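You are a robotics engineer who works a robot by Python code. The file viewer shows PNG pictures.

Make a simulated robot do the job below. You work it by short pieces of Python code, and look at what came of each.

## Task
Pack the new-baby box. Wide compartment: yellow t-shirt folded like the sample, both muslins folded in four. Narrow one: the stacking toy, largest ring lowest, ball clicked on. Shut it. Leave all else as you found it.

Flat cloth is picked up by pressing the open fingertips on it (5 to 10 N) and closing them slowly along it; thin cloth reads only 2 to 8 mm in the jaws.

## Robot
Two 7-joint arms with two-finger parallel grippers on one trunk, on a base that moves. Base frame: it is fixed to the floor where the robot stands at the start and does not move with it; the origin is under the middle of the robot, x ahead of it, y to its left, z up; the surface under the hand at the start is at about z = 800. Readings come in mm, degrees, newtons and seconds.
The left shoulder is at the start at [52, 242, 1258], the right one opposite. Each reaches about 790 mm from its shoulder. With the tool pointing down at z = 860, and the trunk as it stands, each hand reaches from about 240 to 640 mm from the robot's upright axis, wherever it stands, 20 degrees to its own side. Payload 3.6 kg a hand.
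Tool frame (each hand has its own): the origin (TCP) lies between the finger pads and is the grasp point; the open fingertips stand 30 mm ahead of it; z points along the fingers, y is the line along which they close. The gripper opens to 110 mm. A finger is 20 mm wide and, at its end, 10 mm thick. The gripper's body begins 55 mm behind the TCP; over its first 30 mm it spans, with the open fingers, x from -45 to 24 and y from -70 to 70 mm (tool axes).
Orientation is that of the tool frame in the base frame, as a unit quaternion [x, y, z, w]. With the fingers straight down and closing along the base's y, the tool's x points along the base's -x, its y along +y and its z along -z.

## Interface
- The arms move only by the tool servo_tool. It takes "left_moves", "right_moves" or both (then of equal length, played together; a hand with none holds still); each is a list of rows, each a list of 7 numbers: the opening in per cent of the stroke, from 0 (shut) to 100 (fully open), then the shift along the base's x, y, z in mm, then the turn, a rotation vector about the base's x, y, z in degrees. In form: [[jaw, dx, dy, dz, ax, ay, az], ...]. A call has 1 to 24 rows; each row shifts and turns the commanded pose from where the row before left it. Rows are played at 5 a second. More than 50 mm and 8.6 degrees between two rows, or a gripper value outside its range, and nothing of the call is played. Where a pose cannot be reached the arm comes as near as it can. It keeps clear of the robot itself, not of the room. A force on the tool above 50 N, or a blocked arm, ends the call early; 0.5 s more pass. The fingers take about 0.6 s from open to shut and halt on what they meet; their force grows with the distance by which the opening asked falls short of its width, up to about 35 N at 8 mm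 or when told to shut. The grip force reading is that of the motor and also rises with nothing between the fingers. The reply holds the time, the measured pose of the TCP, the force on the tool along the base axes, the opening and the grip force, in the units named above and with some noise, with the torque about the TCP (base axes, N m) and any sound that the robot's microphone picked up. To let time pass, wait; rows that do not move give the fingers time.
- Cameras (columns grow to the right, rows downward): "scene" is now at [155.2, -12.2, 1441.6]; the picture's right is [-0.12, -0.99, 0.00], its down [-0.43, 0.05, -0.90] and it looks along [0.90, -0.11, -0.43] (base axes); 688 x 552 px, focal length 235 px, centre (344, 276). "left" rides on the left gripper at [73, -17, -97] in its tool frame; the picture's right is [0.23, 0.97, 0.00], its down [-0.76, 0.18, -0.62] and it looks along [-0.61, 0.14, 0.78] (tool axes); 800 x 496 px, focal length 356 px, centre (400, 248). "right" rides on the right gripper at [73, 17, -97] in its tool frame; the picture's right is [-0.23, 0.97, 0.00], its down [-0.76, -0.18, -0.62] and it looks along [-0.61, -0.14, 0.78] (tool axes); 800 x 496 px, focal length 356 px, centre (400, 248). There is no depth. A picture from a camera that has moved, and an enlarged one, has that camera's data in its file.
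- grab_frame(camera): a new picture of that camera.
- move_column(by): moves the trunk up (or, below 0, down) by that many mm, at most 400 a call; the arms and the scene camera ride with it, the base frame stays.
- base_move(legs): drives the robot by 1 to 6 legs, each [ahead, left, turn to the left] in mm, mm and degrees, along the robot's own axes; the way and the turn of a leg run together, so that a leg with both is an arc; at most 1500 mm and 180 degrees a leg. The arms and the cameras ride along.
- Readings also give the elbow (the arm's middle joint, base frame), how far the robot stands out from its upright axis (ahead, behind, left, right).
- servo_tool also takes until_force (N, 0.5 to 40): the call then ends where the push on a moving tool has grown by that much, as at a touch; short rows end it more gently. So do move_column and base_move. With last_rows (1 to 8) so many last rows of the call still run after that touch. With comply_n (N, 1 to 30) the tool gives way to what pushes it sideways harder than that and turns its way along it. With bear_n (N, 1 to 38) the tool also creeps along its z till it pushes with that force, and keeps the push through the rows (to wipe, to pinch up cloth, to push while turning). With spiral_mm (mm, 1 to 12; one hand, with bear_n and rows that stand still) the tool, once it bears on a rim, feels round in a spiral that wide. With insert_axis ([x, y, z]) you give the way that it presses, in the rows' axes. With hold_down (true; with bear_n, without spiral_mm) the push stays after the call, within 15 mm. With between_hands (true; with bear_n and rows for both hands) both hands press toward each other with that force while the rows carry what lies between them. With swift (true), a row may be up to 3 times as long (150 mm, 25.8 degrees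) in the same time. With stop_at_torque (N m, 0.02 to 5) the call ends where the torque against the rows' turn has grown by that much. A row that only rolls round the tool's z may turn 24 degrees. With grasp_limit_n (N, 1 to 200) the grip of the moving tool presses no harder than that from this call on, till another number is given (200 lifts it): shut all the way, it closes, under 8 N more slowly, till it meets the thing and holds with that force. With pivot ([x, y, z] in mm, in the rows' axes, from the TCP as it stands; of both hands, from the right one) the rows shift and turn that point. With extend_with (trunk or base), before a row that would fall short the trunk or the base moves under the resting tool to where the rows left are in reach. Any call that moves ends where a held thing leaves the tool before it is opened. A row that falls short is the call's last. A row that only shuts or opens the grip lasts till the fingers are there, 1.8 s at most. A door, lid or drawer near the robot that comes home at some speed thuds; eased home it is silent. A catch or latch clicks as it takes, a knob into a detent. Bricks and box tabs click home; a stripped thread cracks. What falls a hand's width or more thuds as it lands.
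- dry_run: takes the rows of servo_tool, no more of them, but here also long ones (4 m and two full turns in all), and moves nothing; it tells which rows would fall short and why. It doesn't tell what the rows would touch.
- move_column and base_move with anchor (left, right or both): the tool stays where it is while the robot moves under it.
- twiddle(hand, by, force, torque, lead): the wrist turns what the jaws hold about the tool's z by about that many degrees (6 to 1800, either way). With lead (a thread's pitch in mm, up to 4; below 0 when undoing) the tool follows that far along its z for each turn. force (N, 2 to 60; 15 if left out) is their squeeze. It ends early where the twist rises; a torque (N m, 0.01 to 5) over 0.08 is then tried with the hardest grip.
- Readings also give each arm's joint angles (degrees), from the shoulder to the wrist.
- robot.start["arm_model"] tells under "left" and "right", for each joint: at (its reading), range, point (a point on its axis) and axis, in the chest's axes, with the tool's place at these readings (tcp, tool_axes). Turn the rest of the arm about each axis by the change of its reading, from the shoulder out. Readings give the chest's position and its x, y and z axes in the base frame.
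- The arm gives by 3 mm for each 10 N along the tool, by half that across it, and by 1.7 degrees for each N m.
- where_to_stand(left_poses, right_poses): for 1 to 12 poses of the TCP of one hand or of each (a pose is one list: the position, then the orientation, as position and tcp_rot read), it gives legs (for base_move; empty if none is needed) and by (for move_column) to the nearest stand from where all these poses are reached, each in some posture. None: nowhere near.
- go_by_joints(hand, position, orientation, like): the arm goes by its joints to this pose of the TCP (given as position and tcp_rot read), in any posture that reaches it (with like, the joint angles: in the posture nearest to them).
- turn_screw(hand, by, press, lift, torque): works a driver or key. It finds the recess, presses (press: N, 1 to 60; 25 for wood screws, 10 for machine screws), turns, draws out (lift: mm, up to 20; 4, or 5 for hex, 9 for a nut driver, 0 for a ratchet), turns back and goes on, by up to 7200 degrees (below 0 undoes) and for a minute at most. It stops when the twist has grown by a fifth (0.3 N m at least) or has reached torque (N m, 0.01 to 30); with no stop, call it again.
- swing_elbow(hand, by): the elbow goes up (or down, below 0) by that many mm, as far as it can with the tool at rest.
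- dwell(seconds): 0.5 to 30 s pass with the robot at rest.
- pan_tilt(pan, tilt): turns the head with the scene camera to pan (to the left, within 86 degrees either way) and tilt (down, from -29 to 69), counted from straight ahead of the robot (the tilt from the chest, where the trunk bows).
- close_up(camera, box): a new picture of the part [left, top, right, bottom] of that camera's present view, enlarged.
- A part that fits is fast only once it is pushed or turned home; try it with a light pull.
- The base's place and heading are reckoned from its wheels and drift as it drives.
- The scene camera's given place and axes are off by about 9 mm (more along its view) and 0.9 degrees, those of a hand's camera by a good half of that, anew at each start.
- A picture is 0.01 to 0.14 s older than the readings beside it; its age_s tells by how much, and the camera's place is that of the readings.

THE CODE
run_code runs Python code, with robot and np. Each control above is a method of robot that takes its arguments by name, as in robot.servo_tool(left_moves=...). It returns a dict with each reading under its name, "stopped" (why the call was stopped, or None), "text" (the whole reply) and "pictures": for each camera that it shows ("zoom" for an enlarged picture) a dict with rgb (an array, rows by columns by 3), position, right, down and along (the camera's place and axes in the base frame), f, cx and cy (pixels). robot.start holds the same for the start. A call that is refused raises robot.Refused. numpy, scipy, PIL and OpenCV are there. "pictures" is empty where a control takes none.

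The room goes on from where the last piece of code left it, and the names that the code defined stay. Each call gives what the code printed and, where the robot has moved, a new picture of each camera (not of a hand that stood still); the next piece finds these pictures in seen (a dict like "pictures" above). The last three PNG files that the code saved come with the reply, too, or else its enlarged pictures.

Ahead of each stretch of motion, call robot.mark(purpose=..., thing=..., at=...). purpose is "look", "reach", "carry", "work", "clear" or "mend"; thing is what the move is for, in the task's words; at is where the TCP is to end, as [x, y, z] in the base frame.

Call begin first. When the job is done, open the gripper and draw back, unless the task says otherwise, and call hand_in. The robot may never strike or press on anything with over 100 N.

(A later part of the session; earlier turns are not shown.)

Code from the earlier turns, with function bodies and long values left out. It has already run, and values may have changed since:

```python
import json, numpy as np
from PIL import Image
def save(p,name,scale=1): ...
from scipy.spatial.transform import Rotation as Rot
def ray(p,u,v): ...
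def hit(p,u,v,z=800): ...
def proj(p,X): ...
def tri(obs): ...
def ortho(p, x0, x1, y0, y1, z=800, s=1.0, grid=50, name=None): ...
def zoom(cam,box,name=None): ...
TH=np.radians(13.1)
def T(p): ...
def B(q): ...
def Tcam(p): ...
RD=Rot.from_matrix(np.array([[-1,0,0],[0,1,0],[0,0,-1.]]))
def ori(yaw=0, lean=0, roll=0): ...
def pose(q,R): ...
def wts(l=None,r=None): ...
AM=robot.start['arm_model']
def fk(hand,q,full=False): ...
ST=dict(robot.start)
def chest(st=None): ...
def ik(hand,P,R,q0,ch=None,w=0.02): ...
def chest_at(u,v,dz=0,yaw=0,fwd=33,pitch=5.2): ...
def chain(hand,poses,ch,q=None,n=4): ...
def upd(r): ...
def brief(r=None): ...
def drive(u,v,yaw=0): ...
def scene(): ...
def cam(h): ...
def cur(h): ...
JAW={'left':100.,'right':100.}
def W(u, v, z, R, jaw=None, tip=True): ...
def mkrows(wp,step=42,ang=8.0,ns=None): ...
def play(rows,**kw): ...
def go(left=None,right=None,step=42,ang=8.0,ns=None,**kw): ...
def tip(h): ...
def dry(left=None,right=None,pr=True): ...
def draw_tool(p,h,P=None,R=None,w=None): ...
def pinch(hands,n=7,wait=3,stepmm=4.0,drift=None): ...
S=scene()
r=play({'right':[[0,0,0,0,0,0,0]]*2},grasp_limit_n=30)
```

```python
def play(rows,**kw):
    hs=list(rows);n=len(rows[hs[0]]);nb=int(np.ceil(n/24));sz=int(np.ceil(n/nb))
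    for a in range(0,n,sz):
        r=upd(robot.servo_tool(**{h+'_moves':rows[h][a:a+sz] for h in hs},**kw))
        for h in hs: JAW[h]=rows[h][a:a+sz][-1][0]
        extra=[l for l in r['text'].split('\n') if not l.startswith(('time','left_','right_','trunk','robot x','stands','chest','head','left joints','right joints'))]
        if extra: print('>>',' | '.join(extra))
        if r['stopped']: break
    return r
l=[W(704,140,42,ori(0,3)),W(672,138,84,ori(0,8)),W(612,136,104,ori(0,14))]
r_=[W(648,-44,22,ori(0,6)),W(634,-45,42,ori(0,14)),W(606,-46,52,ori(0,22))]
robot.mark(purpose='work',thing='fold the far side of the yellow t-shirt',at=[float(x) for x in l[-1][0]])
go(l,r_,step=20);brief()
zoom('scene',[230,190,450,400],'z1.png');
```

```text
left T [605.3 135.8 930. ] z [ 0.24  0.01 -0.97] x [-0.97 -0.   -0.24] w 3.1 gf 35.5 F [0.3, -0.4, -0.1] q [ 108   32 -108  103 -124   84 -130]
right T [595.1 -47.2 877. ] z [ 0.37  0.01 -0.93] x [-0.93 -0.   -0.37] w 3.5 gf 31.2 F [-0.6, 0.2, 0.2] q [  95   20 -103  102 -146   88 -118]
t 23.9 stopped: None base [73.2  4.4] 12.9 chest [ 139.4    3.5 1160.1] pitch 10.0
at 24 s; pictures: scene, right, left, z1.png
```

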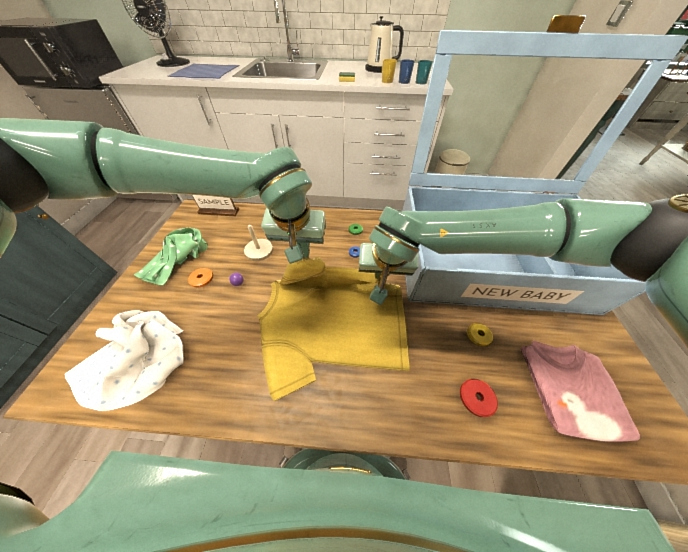

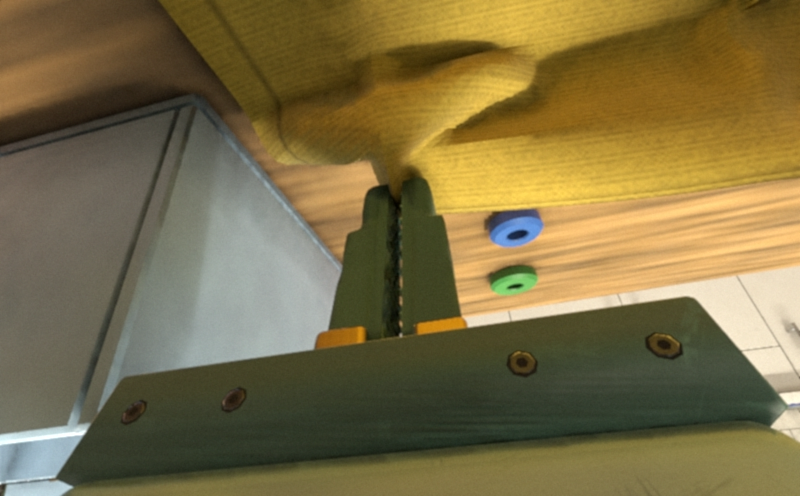

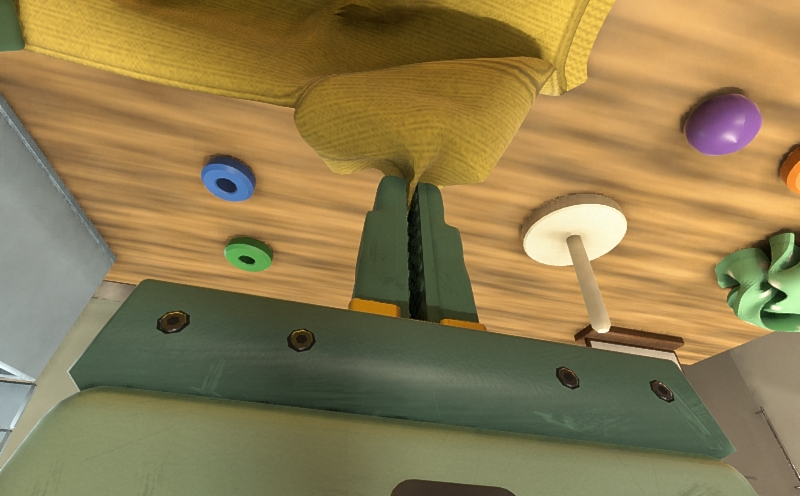

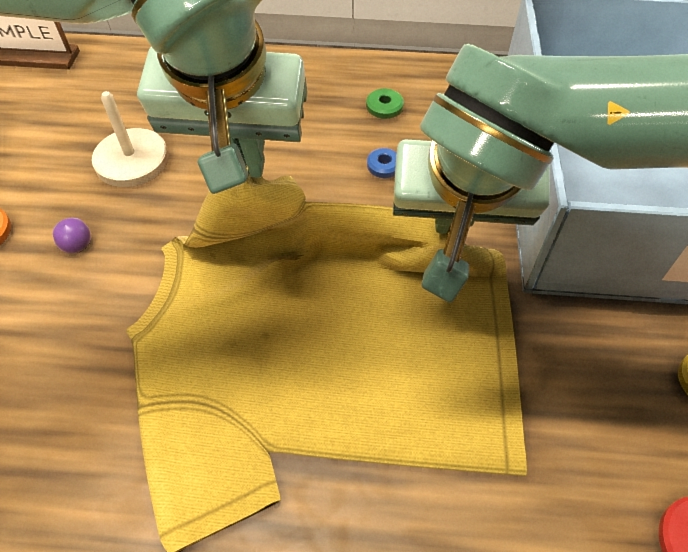

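```python
def chest_now(du=0,dv=0):
    cp,cR=chest();return cp+B([du,dv,0]),cR
def chain2(hand,wps,ch,q=None,n=4,w=0.02,pr=True):
    q=np.array(ST[hand+'_joint angles']) if q is None else q
    out=[]
    for P,R,_ in wps:
        cp,cR=ch;p0,r0=fk(hand,q);p0=cR@p0+cp;r0=Rot.from_matrix(cR@r0)
        rv=(R*r0.inv()).as_rotvec()
        for k in range(1,n+1):
            q,ep,er=ik(hand,p0+(P-p0)*k/n,Rot.from_rotvec(rv*k/n)*r0,q,ch,w)
        el=ch[1]@fk(hand,q,True)[2][3]+ch[0]
        if pr: print(hand,T(P).round(),np.round(q).astype(int),'err %.0f %.0f'%(ep,er),'elbow',T(el).round())
    return q
def postures(hand,wp,ch,N=40,seed=0):
    rng=np.random.default_rng(seed);rg=np.array(AM[hand]['range']);res=[]
    for i in range(N):
        q,ep,er=ik(hand,wp[0],wp[1],rng.uniform(rg[:,0],rg[:,1]),ch,0.003)
        if ep<1 and er<.5:
            el=T(ch[1]@fk(hand,q,True)[2][3]+ch[0]).round()
            res.append((el[2],np.round(q).astype(int).tolist(),el.tolist()))
    for x in sorted(res): print('  ',x[1],x[2])
for du in (0,-90):
  print('du',du)
  postures('left',W(520,136,45,ori(0,60)),chest_now(du),24)
  print();postures('right',W(565,-46,40,ori(0,60)),chest_now(du),24)
print(T(ST['left_elbow']),T(ST['right_elbow']))
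```

```text
du 0
   [-5, 9, -31, 135, 128, 76, -170] [100.0, 278.0, 851.0]
   [6, 24, -44, 135, -5, -89, 76] [161.0, 352.0, 862.0]
   [-14, -8, -21, 135, -10, -64, 28] [60.0, 190.0, 865.0]
   [17, 32, -56, 135, 1, -98, 92] [210.0, 390.0, 884.0]
   [-18, -21, -15, 135, -6, -57, 9] [48.0, 126.0, 889.0]
   [-18, -21, -15, 135, 143, 57, 159] [48.0, 126.0, 889.0]
   [38, 39, -77, 135, 12, -110, 114] [285.0, 421.0, 930.0]
   [64, 39, -105, 135, 26, -120, 141] [365.0, 420.0, 999.0]
   [67, 38, -108, 135, 125, 121, -119] [374.0, 417.0, 1008.0]

   [3, -6, -36, 119, 119, 75, -170] [146.0, -190.0, 847.0]
   [19, 11, -52, 119, -5, -94, 80] [225.0, -274.0, 853.0]
   [23, 14, -57, 119, -2, -98, 86] [245.0, -289.0, 860.0]
   [-6, -21, -26, 119, -24, -60, 30] [104.0, -114.0, 874.0]
   [31, 18, -64, 119, 5, -104, 97] [279.0, -309.0, 876.0]
   [50, 23, -84, 119, 125, 115, -135] [355.0, -334.0, 932.0]
   [76, 20, -110, 119, 41, -121, 150] [431.0, -320.0, 1025.0]
du -90
   [11, 9, -28, 121, 136, 77, -170] [101.0, 278.0, 847.0]
   [15, 14, -33, 121, 2, -81, 62] [118.0, 306.0, 854.0]
   [1, -21, -9, 121, -3, -62, 12] [54.0, 129.0, 866.0]
   [1, -21, -9, 121, 143, 62, 159] [54.0, 129.0, 866.0]
   [25, 25, -46, 121, 7, -87, 80] [161.0, 360.0, 880.0]
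   [27, 27, -49, 121, 8, -89, 84] [171.0, 369.0, 888.0]
   [27, 28, -50, 121, 8, -89, 84] [172.0, 370.0, 889.0]
   [66, 39, -94, 121, 24, -99, 125] [284.0, 417.0, 1008.0]
   [87, 34, -118, 121, 149, 101, -98] [332.0, 396.0, 1082.0]
   [90, 32, -122, 121, 33, -101, 147] [339.0, 390.0, 1094.0]

   [18, -7, -31, 104, 128, 73, -169] [139.0, -186.0, 856.0]
   [16, -11, -27, 104, -13, -70, 46] [128.0, -167.0, 858.0]
   [27, 5, -43, 104, -3, -83, 70] [182.0, -245.0, 865.0]
   [12, -21, -19, 104, -18, -62, 32] [106.0, -118.0, 870.0]
   [33, 10, -51, 104, 3, -87, 80] [208.0, -272.0, 878.0]
   [40, 15, -59, 104, 8, -91, 90] [236.0, -295.0, 898.0]
   [44, 17, -64, 104, 135, 93, -140] [250.0, -304.0, 910.0]
   [74, 21, -100, 104, 31, -99, 129] [338.0, -324.0, 1022.0]
   [91, 16, -119, 104, 40, -97, 146] [370.0, -297.0, 1094.0]
[ 435.8  386.3 1188.1] [ 459.3 -320.6 1126. ]
at 24 s; pictures: none, as the robot has not moved
```

```python
for du in (0,-80,-160):
  for a in (35,45,55):
    print('du',du,'lean',a)
    ch=chest_now(du)
    chain2('left',[W(612,136,104,ori(0,14)),W(510,136,35,ori(0,a))],ch,pr=False) is None
    q=chain2('left',[W(612,136,104,ori(0,14))],ch,pr=False);chain2('left',[W(510,136,35,ori(0,a))],ch,q)
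    q=chain2('right',[W(606,-46,52,ori(0,22))],ch,pr=False);chain2('right',[W(555,-46,30,ori(0,a))],ch,q)
```

```text
du 0 lean 35
left [493. 136. 860.] [ 122   12 -145  133 -162   73  -60] err 3 3 elbow [ 454.  295. 1250.]
right [538. -46. 855.] [ 105   13 -125  117 -162   86  -83] err 0 0 elbow [ 468. -284. 1170.]
du 0 lean 45
left [489. 136. 856.] [ 122    4 -145  132 -162   83  -56] err 13 10 elbow [ 457.  249. 1251.]
right [534. -46. 851.] [ 120   -8 -145  119 -162   77  -50] err 1 1 elbow [ 455. -177. 1239.]
du 0 lean 55
left [485. 136. 852.] [ 121   -6 -145  131 -162   94  -52] err 25 15 elbow [ 455.  196. 1244.]
right [530. -46. 847.] [ 118  -14 -145  117 -162   88  -51] err 10 7 elbow [ 449. -145. 1229.]
du -80 lean 35
left [493. 136. 860.] [ 109   28 -130  119 -162   75  -88] err 0 0 elbow [ 364.  371. 1183.]
right [538. -46. 855.] [  94   19 -110  101 -162   84 -106] err 0 0 elbow [ 381. -311. 1116.]
du -80 lean 45
left [489. 136. 856.] [ 120   12 -145  120 -162   70  -65] err 7 6 elbow [ 377.  294. 1239.]
right [534. -46. 851.] [ 112    3 -139  105 -162   71  -68] err 0 0 elbow [ 389. -237. 1203.]
du -80 lean 55
left [485. 136. 852.] [ 119    6 -145  119 -162   79  -63] err 17 14 elbow [ 381.  262. 1236.]
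right [530. -46. 847.] [ 115   -6 -145  104 -162   75  -59] err 7 6 elbow [ 383. -188. 1214.]
du -160 lean 35
left [493. 136. 860.] [  95   31 -110  102 -158   75 -112] err 0 0 elbow [ 278.  383. 1122.]
right [538. -46. 855.] [  90   15 -102   81 -156   76 -119] err 0 0 elbow [ 301. -292. 1095.]
du -160 lean 45
left [489. 136. 856.] [ 116   14 -145  105 -162   59  -68] err 1 1 elbow [ 300.  304. 1221.]
right [534. -46. 851.] [  98   12 -120   87 -162   69  -95] err 0 0 elbow [ 309. -278. 1133.]
du -160 lean 55
left [485. 136. 852.] [ 116   10 -145  104 -162   65  -68] err 10 10 elbow [ 303.  284. 1218.]
right [530. -46. 847.] [ 110   -3 -145   88 -162   63  -64] err 2 2 elbow [ 309. -207. 1189.]
at 24 s; pictures: none, as the robot has not moved
```

```python
l=[W(565,136,92,ori(0,22)),W(528,136,58,ori(0,29))]
r_=[W(588,-46,48,ori(0,30)),W(570,-46,36,ori(0,38))]
t=dry(l,r_)
if 'every row' in t:
    robot.mark(purpose='work',thing='fold the far side of the yellow t-shirt',at=[float(x) for x in l[-1][0]])
    go(l,r_,step=20);brief()
    Z=zoom('scene',[230,220,450,400],'z1.png');ortho(Tcam(Z),300,700,-150,300,z=805,s=2,name='o1.png');
```

```text
every row is in reach
left T [512.4 135.8 883.7] z [ 0.48 -0.01 -0.88] x [-0.88  0.   -0.48] w 3.1 gf 35.3 F [-0.1, 0.2, -0.2] q [ 104   35 -118  131 -161   89  -99]
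right T [551.4 -44.9 858.7] z [ 0.61 -0.01 -0.79] x [-0.79 -0.   -0.61] w 3.5 gf 31.2 F [-1.7, 0.9, 0.4] q [ 106   12 -126  116 -164   86  -83]
t 26.0 stopped: None base [73.1  4.4] 12.9 chest [ 139.4    3.6 1159.9] pitch 10.0
at 26 s; pictures: scene, right, left, z1.png, o1.png
```

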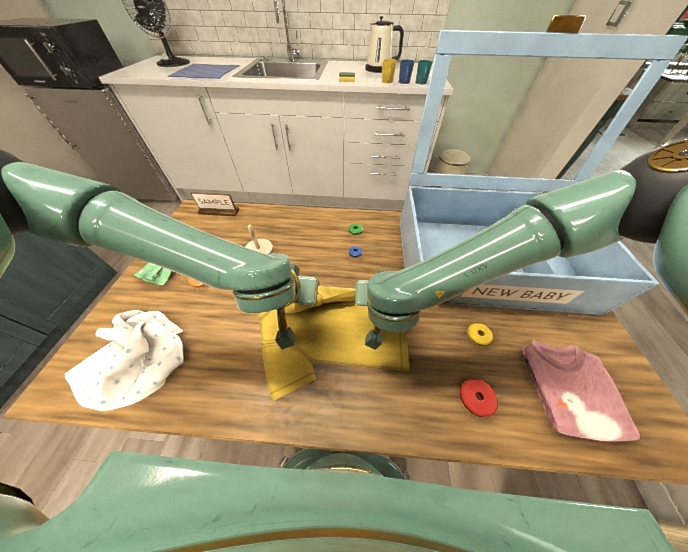

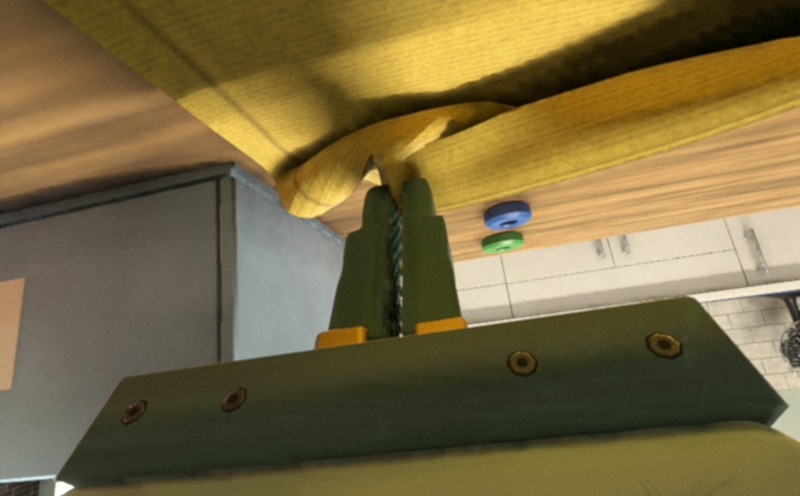

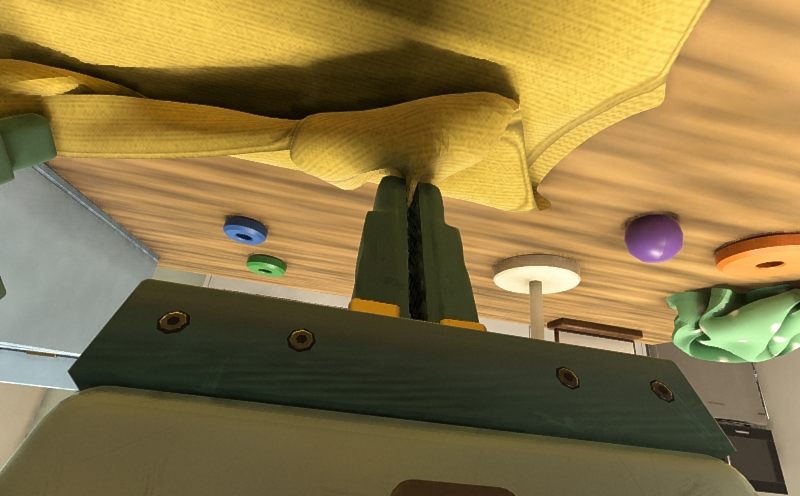

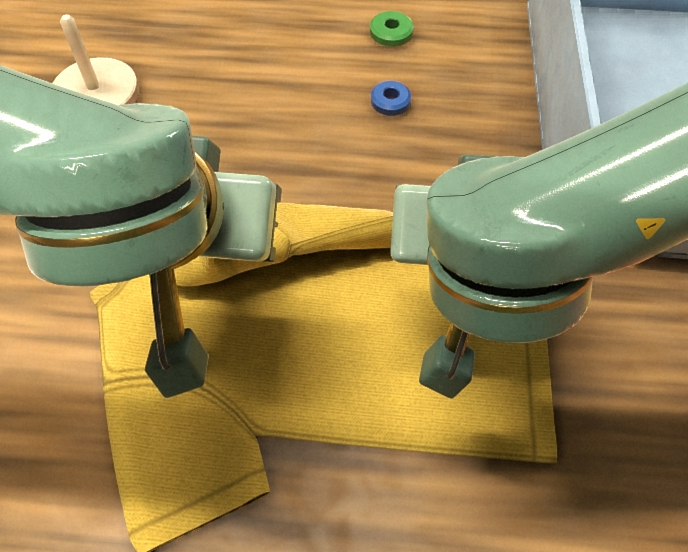

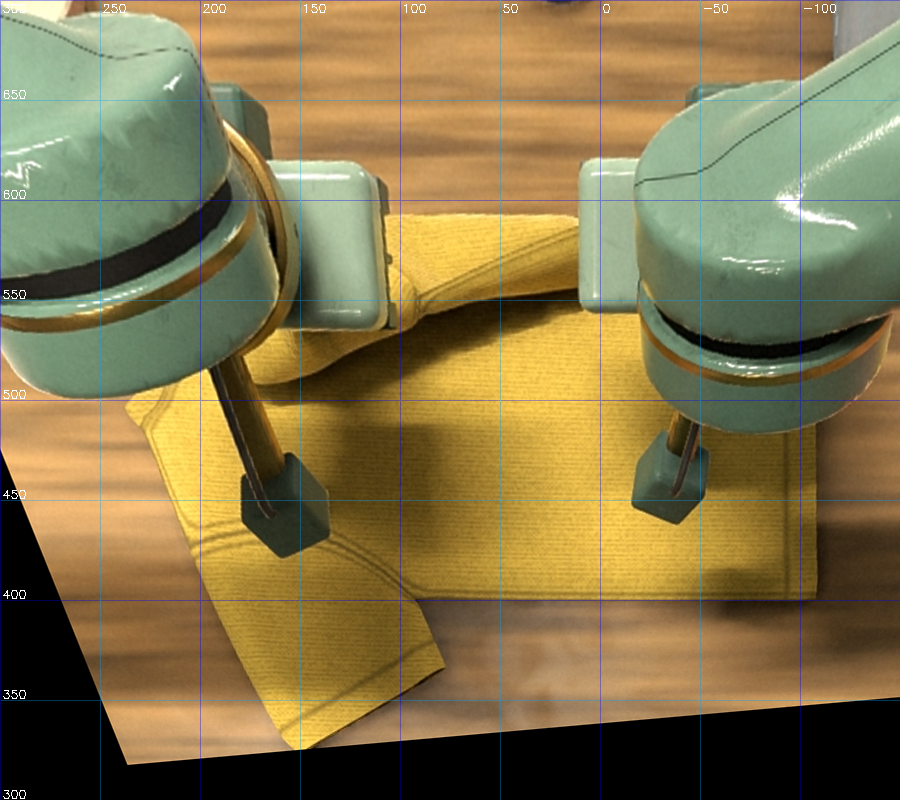

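```python
zoom('right',[230,50,560,260],'z1.png');zoom('left',[200,40,600,260],'z2.png');
Rp=cam('right');Lp=cam('left')
print(T(hit(Rp,277,178,802)),T(hit(Rp,180,100,802)),T(hit(Lp,528,208,804)),T(hit(Lp,549,207,804)),T(hit(Lp,664,100,802)))
```

```text
[ 592.8 -111.7  802. ] [ 526.6 -111.3  802. ] [596.6 233.1 804. ] [590.3 244.8 804. ] [497.1 241.  802. ]
at 26 s; pictures: z1.png, z2.png
```

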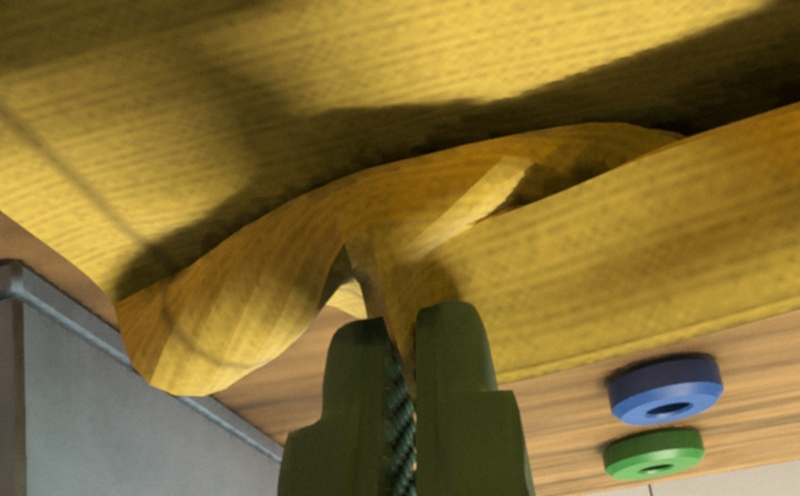

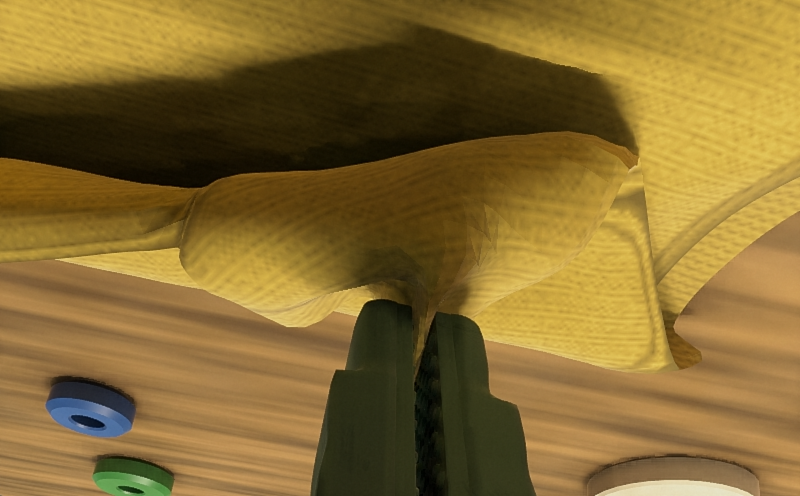

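```python
l=[W(565,136,90,ori(0,22)),W(615,136,100,ori(0,14)),W(672,138,78,ori(0,8)),W(704,140,36,ori(0,3)),W(714,140,12,ori(0,0)),W(716,140,4,ori(0,0))]
r_=[W(590,-46,46,ori(0,30)),W(610,-46,48,ori(0,22)),W(636,-45,38,ori(0,14)),W(650,-44,20,ori(0,6)),W(655,-44,8,ori(0,0)),W(656,-44,0.5,ori(0,0))]
t=dry(l,r_)
if 'every row' in t:
    robot.mark(purpose='mend',thing='lay the far side of the yellow t-shirt flat again',at=[float(x) for x in l[-1][0]])
    go(l,r_,step=[28,28,28,28,16,8]);brief()
    l=[W(716,140,4,ori(0,0),32),W(714,143,40,ori(8,0),34)];r_=[W(656,-44,0.5,ori(0,0),32),W(650,-38,40,ori(-5,0),34)]
    go(l,r_,step=20,ns=[4,0]);brief()
    Z=zoom('scene',[230,220,450,420],'z1.png');ortho(Tcam(Z),300,780,-150,300,z=802,s=2,name='o1.png');
```

```text
every row is in reach
left T [716.4 140.6 833.9] z [ 0. -0. -1.] x [-1.  0. -0.] w 3.1 gf 34.8 F [-0.4, -0.4, 0.1] q [  93    8 -109   41 -104   85 -172]
right T [656.5 -44.5 830.5] z [ 0. -0. -1.] x [-1.    0.01 -0.  ] w 3.5 gf 31.3 F [-0.4, 0.1, 0.4] q [  96    5 -114   59 -103   80 -150]
t 29.3 stopped: None base [73.2  4.4] 12.9 chest [ 139.4    3.6 1159.9] pitch 10.0
left T [714.  143.4 869.8] z [-0.    0.01 -1.  ] x [-0.99 -0.14  0.  ] w 32.4 gf 0.2 F [-0.5, 0.1, -0.5] q [  98   11 -109   48 -105   88 -163]
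right T [650.4 -38.6 869.9] z [ 0.    0.01 -1.  ] x [-1.    0.08 -0.  ] w 34.7 gf 0.0 F [0.2, -0.3, -0.3] q [ 101    7 -112   65 -103   83 -143]
t 31.3 stopped: None base [73.2  4.4] 12.9 chest [ 139.7    3.6 1159.9] pitch 10.0
at 31 s; pictures: scene, right, left, z1.png, o1.png
```

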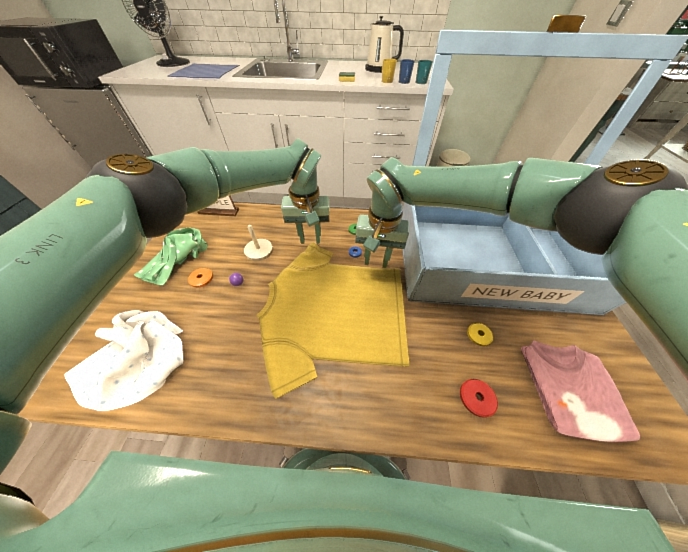

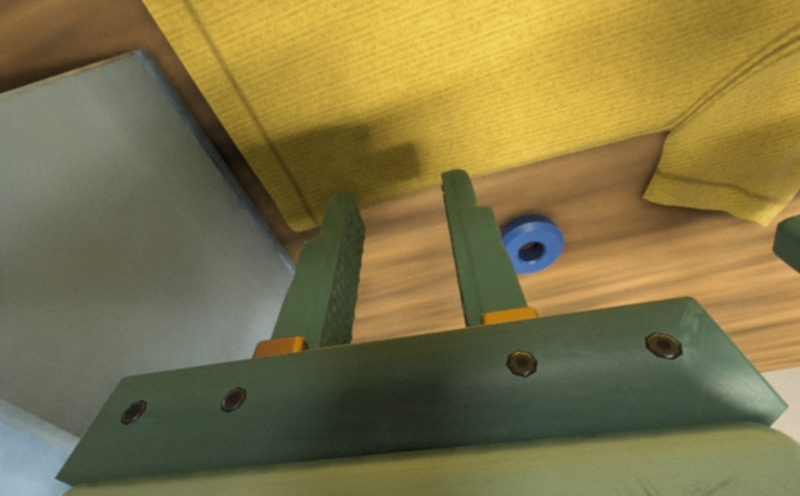

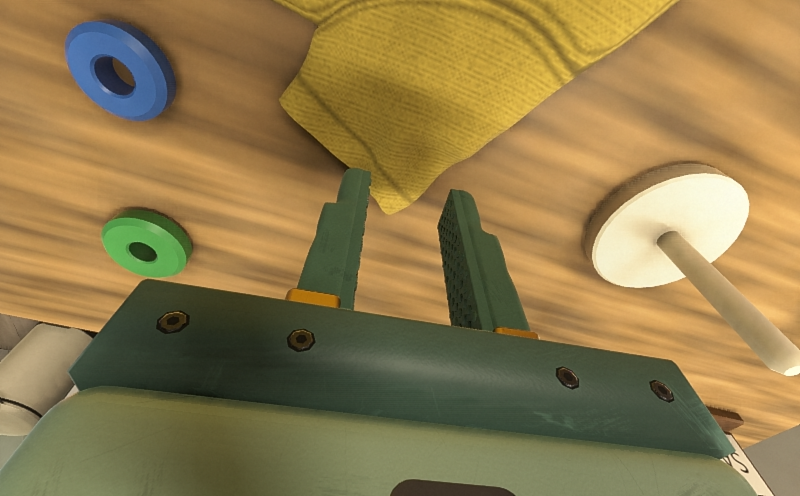

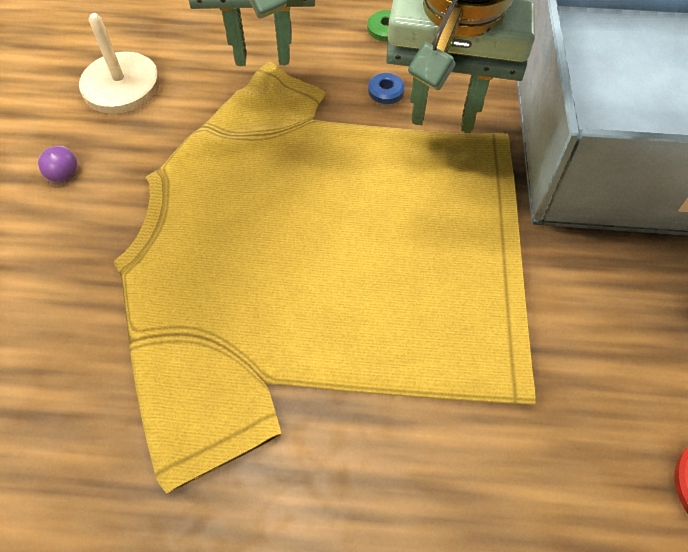

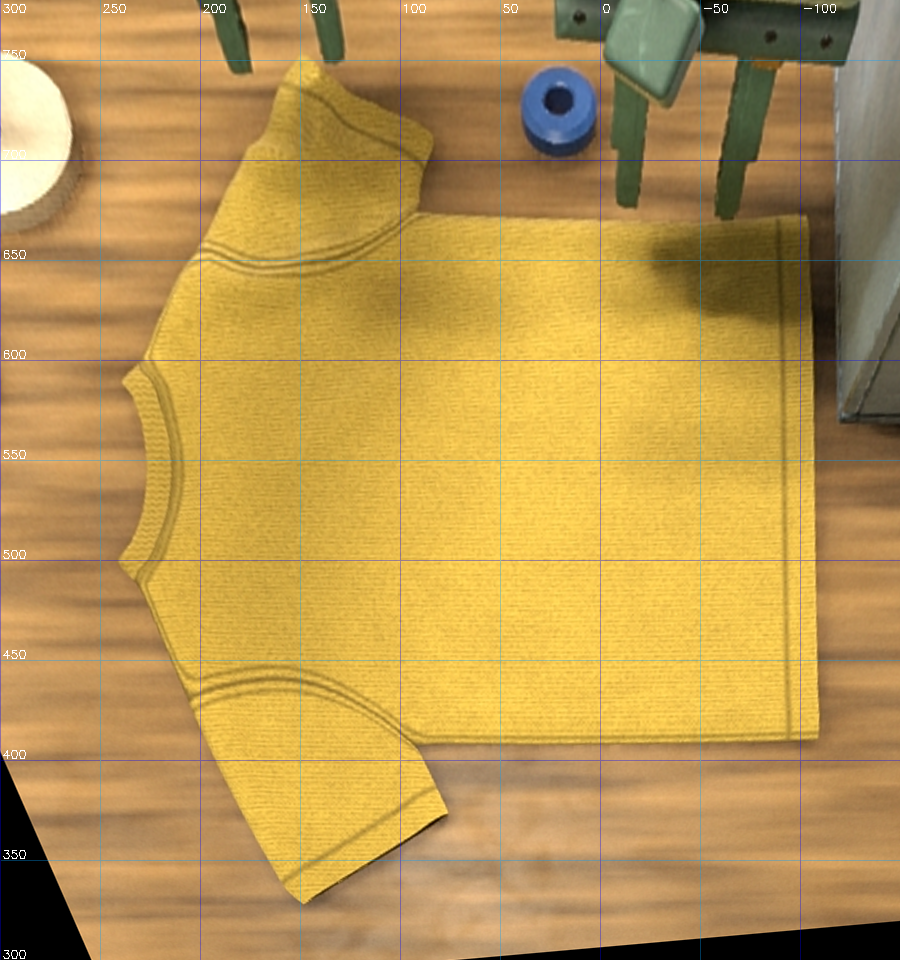

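```python
def O(yaw=0,fu=0,fv=0):
    # hand yaw in table frame; fingers point toward +u by fu deg and toward +v by fv deg
    Z=Rot.from_euler('z',TH)
    return Z*Rot.from_euler('y',-fu,degrees=True)*Rot.from_euler('x',fv,degrees=True)*Rot.from_euler('z',yaw,degrees=True)*RD
print((Rot.from_euler('z',-TH)*O(0,20,10)).apply([0,0,1]))
l=[W(712,152,45,O(50)),W(712,148,25,O(90),28)]
r_=[W(640,-35,50,O(-50,0,-6)),W(648,-84,25,O(-90,0,-14),26)]
l2=[W(715,146,0,O(90)),W(702,146,0,O(90)),W(680,146,60,O(90,8)),W(604,146,95,O(90,18)),W(528,146,30,O(90,32))]
r2=[W(649,-86,0,O(-90,0,-14)),W(637,-86,0,O(-90,0,-14)),W(630,-86,18,O(-90,10,-14)),W(612,-86,28,O(-90,22,-14)),W(592,-86,20,O(-90,36,-14))]
t=dry(l+l2,r_+r2)
if 'every row' in t:
    robot.mark(purpose='reach',thing='yellow t-shirt, far sleeve tip and hem corner',at=[float(x) for x in l[-1][0]])
    go(l,r_,step=20,ang=8.3);brief()
    Lp,Rp=cam('left'),cam('right')
    a=ortho(Tcam(Lp),620,780,40,220,z=802,s=3,grid=20);b=ortho(Tcam(Rp),580,740,-160,20,z=802,s=3,grid=20)
    Image.fromarray(np.hstack([a,b])).save('o1.png')
```

```text
[ 0.33682409  0.17364818 -0.92541658]
every row is in reach
left T [712.4 146.9 855.2] z [ 0.  0. -1.] x [ 0.01 -1.   -0.  ] w 29.2 gf 0.0 F [-0.2, 0.2, 0.1] q [  94   12 -105   47 -109   89  -80]
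right T [647.5 -76.5 854.7] z [ 0.   -0.24 -0.97] x [ 0.    0.97 -0.24] w 27.7 gf 0.1 F [0.4, 0.1, 0.2] q [ 101    4 -117   62 -112   94  -60]
t 34.1 stopped: None base [73.2  4.4] 12.9 chest [ 139.6    3.7 1159.9] pitch 10.0
at 34 s; pictures: scene, right, left, o1.png
```

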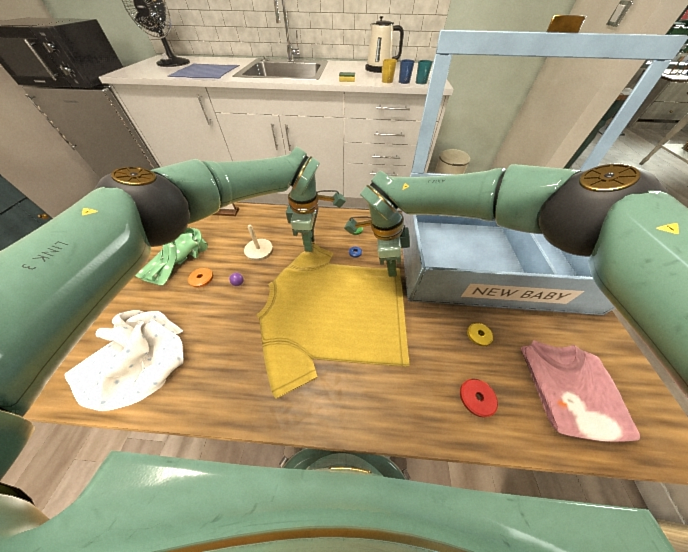

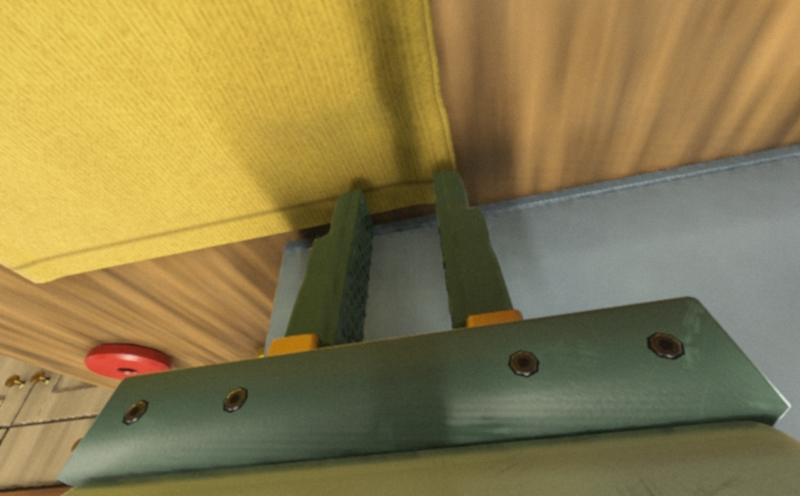

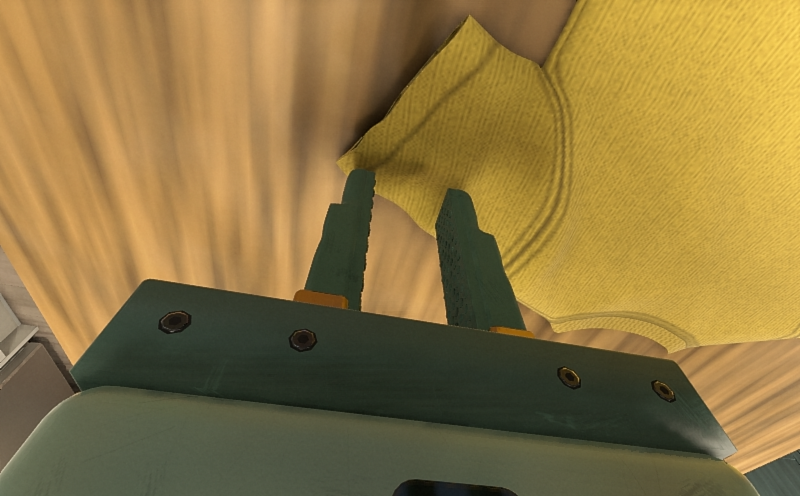

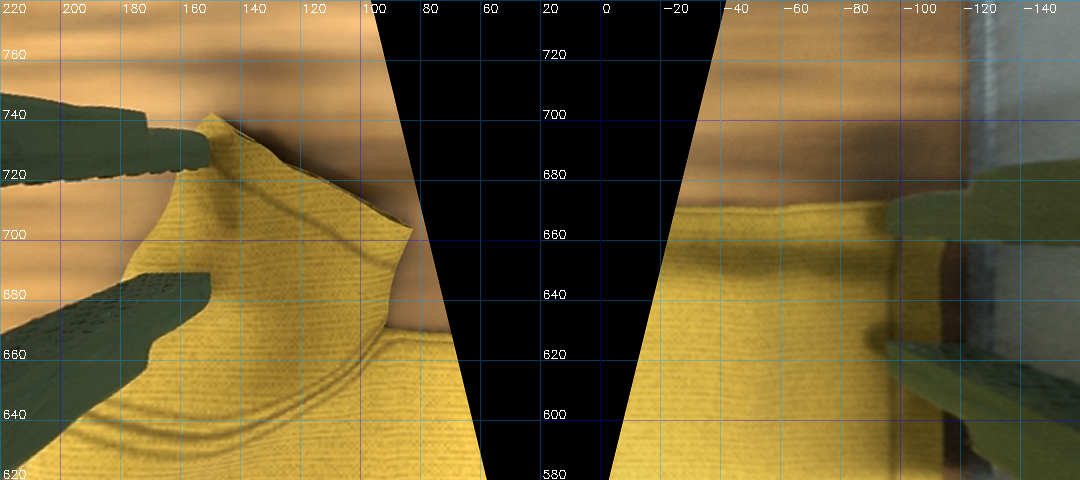

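```python
def pinch(hands,n=7,wait=3,drift=None,rep=2,**kw):
    rows={}
    w0=max(JAW[h] for h in hands)*1.1;k=max(2,int(round((w0-7)/4.3)))
    for h in hands:
        w=JAW[h]*1.1;ws=list(np.linspace(w,7,k+1)[1:])+[0]
        D=np.zeros(3) if not drift or h not in drift else B(drift[h])
        rows[h]=[[JAW[h],0,0,0,0,0,0]]*wait;prev=w
        for x in ws:
            d=D*(prev-x)/w/rep;prev=x
            rows[h]=rows[h]+[[float(x/1.1)]+[float(a) for a in d]+[0,0,0]]*rep
        rows[h]=rows[h]+[[0,0,0,0,0,0,0]]
    assert len(rows[hands[0]])<=24,len(rows[hands[0]])
    return play(rows,bear_n=n,**kw)
l=[W(715,146,7,O(90))];r_=[W(649,-87,6,O(-90,0,-14))]
robot.mark(purpose='work',thing='pinch the yellow t-shirt',at=[float(x) for x in W(703,146,2,O(90))[0]])
go(l,r_,step=10)
r=pinch(['left','right'],7,wait=4,drift={'left':[-12,0,0],'right':[-11,0,0]});brief();print(tip('left'),tip('right'))
Z=zoom('scene',[230,220,450,420],'z1.png')
```

```text
left T [704.2 146.4 832.3] z [ 0. -0. -1.] x [-0.01 -1.    0.  ] w 2.0 gf 30.6 F [2.1, 0.8, 8.3] q [  92   13 -105   49 -109   86  -79]
right T [638.7 -81.  831.4] z [-0.   -0.24 -0.97] x [ 0.    0.97 -0.24] w 2.3 gf 34.7 F [1.9, 0.1, 5.4] q [  98    5 -118   64 -113   91  -58]
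t 40.2 stopped: None base [73.2  4.4] 12.9 chest [ 138.4    3.6 1160. ] pitch 9.9
[704.3 146.3   2.3] [638.6 -88.2   2.3]
at 40 s; pictures: scene, right, left, z1.png
```

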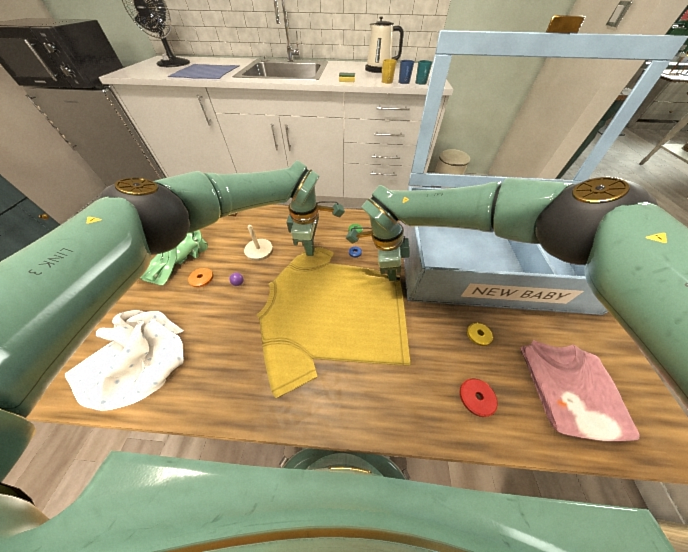

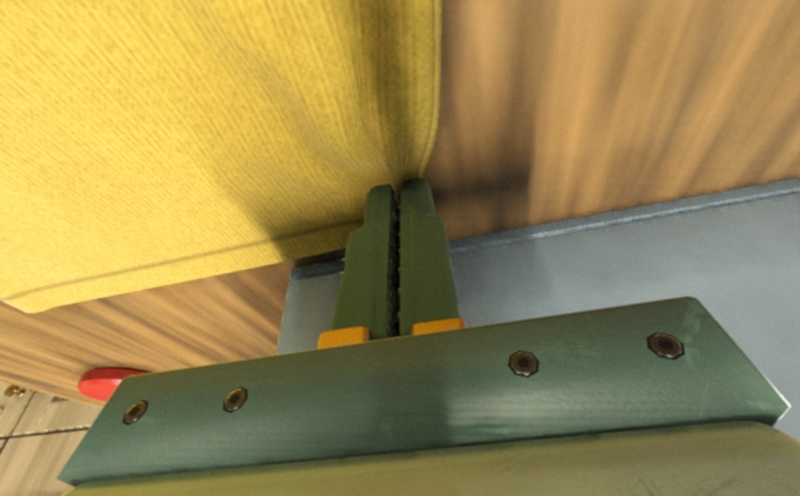

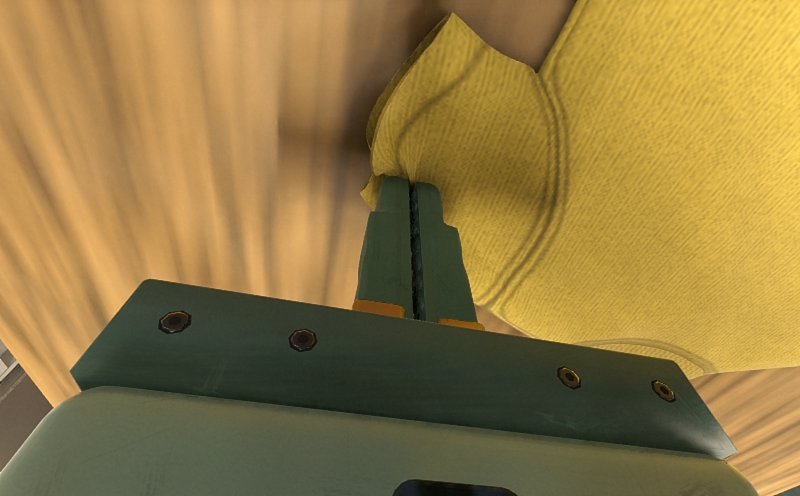

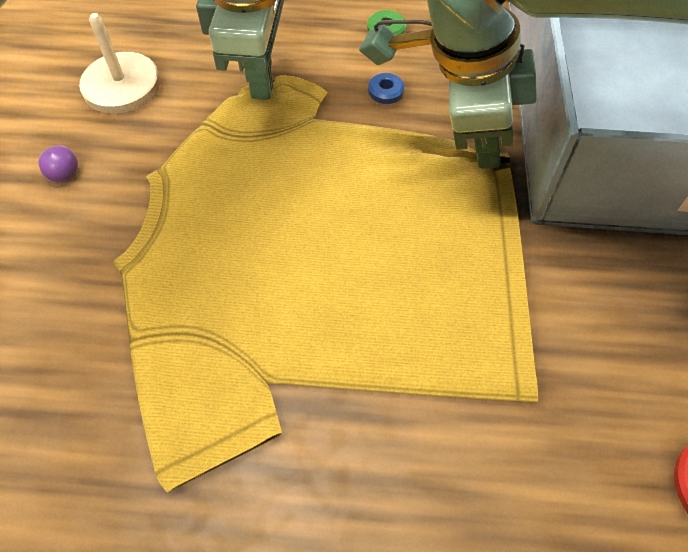

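```python
l=[W(698,146,34,O(90,3)),W(672,146,72,O(90,9)),W(630,146,94,O(90,16)),W(585,146,92,O(90,22)),W(545,146,62,O(90,29))]
r_=[W(637,-88,14,O(-90,4,-14)),W(630,-88,25,O(-90,11,-14)),W(618,-88,31,O(-90,19,-14)),W(606,-88,31,O(-90,27,-14)),W(596,-88,26,O(-90,34,-14))]
robot.mark(purpose='work',thing='fold the far side of the yellow t-shirt',at=[float(x) for x in l[-1][0]])
go(l,r_,step=26);brief()
Z=zoom('scene',[230,220,450,400],'z1.png');ortho(Tcam(Z),300,700,-150,300,z=805,s=2,name='o1.png');
```

```text
left T [528.8 145.7 884.6] z [ 0.48  0.   -0.88] x [ 0. -1. -0.] w 2.0 gf 31.4 F [-0.1, -0.1, -0.1] q [ 102   38 -115  128 -160   89  -14]
right T [579.4 -81.3 846.7] z [ 0.54 -0.24 -0.81] x [ 0.13  0.97 -0.2 ] w 2.3 gf 34.9 F [-1.0, 0.5, 0.3] q [ 106   10 -127  106 -153   91   -3]
t 43.3 stopped: None base [73.2  4.4] 12.9 chest [ 139.6    3.7 1159.9] pitch 10.0
at 44 s; pictures: scene, right, left, z1.png, o1.png
```

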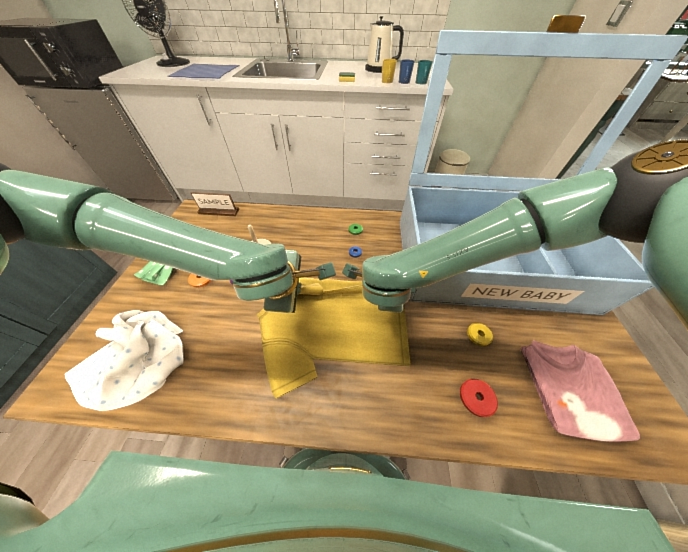

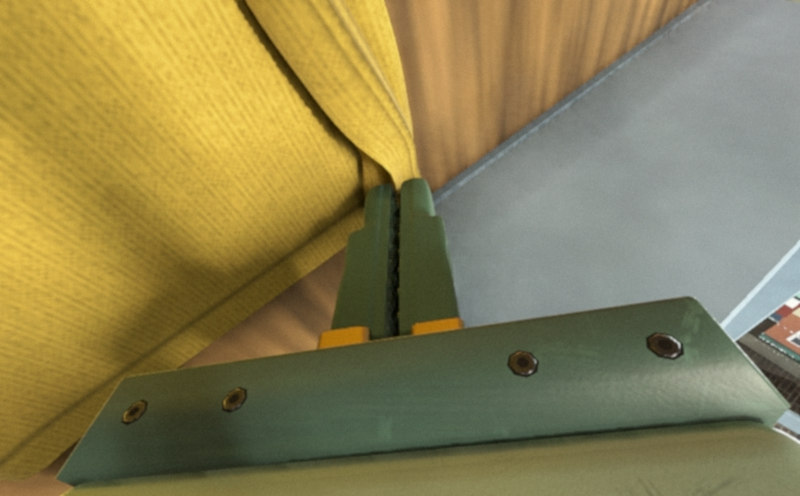

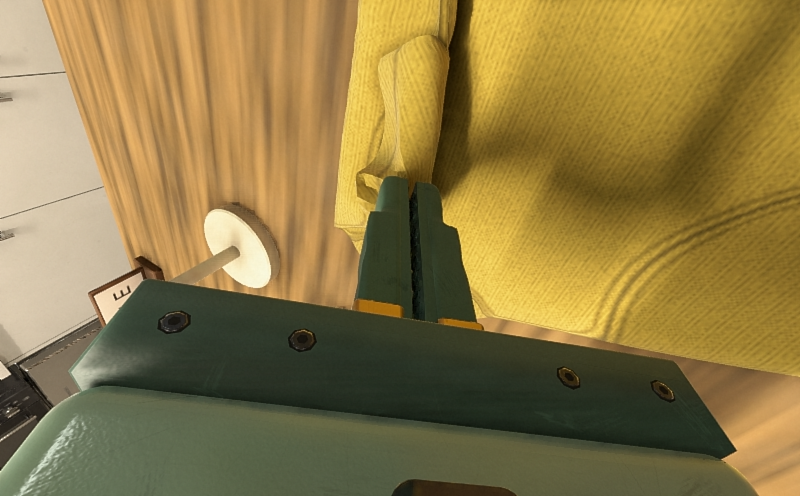

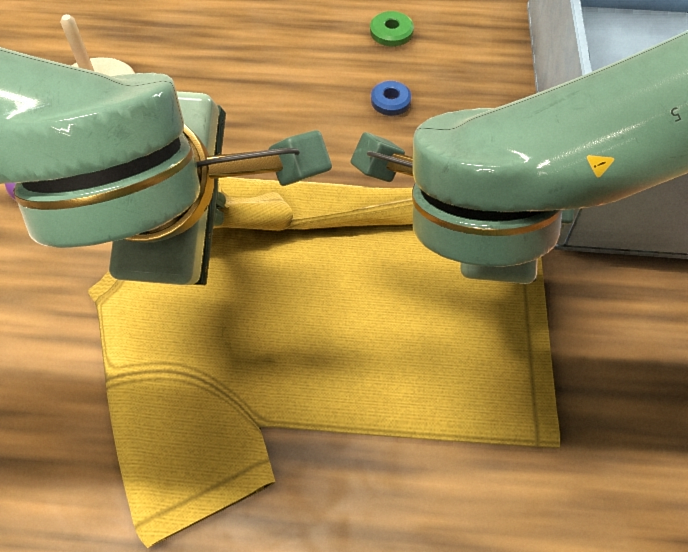

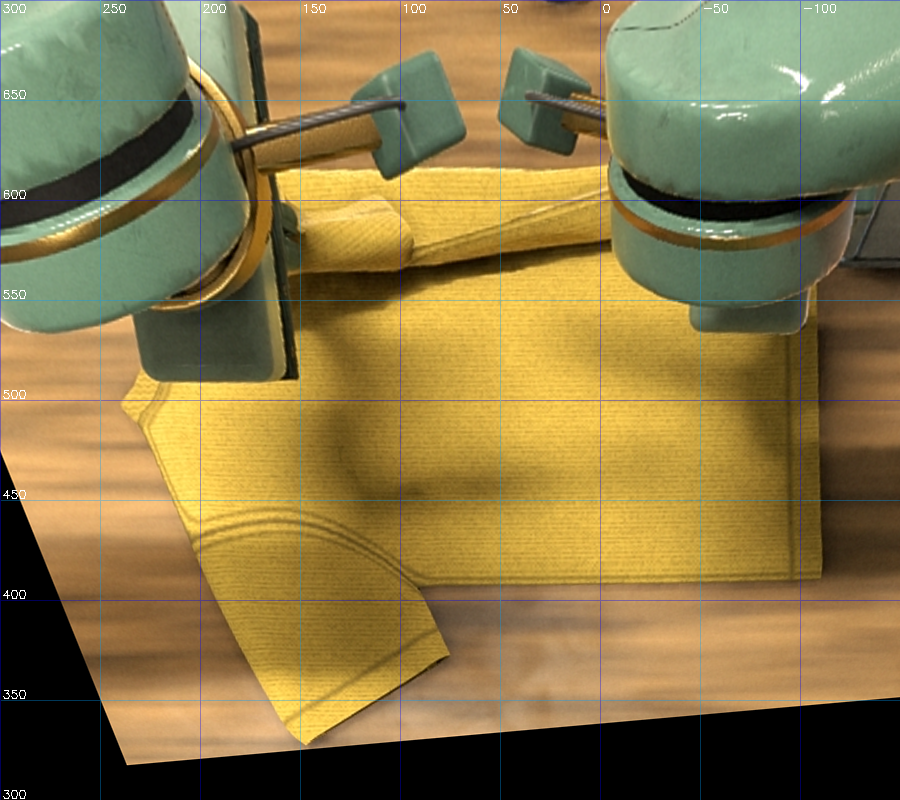

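```python
l=[W(533,146,44,O(90,31)),W(524,146,30,O(90,32)),W(521,146,30,O(90,32),24),W(505,148,48,O(90,27),28),W(490,160,105,O(90,8),28)]
r_=[W(585,-88,26,O(-90,37,-14)),W(575,-88,22,O(-90,39,-14)),W(572,-88,22,O(-90,39,-14),24),W(552,-88,38,O(-90,32,-12),26),W(505,-95,105,O(-90,10,-3),26)]
t=dry(l,r_)
if 'every row' in t:
    go(l[:2],r_[:2],step=14)
    robot.mark(purpose='clear',thing='yellow t-shirt',at=[float(x) for x in l[-1][0]])
    go(l[2:],r_[2:],step=[10,14,30],ns=[3,0,0]);brief()
    Z=zoom('scene',[230,220,450,400],'z1.png');ortho(Tcam(Z),300,700,-150,300,z=805,s=2,name='o1.png');
```

```text
every row is in reach
left T [485.9 160.8 934.1] z [ 0.15  0.   -0.99] x [ 0. -1. -0.] w 28.5 gf 0.1 F [-0.5, 0.1, -0.3] q [ 128   35 -129  129 -113   69  -20]
right T [499.3 -93.  934.3] z [ 0.18 -0.05 -0.98] x [ 0.    1.   -0.05] w 24.2 gf 0.1 F [-0.1, -0.1, 0.1] q [ 114   27 -112  122 -123   88  -21]
t 48.7 stopped: None base [73.2  4.4] 12.9 chest [ 139.7    3.8 1158.9] pitch 10.0
at 49 s; pictures: scene, right, left, z1.png, o1.png
```

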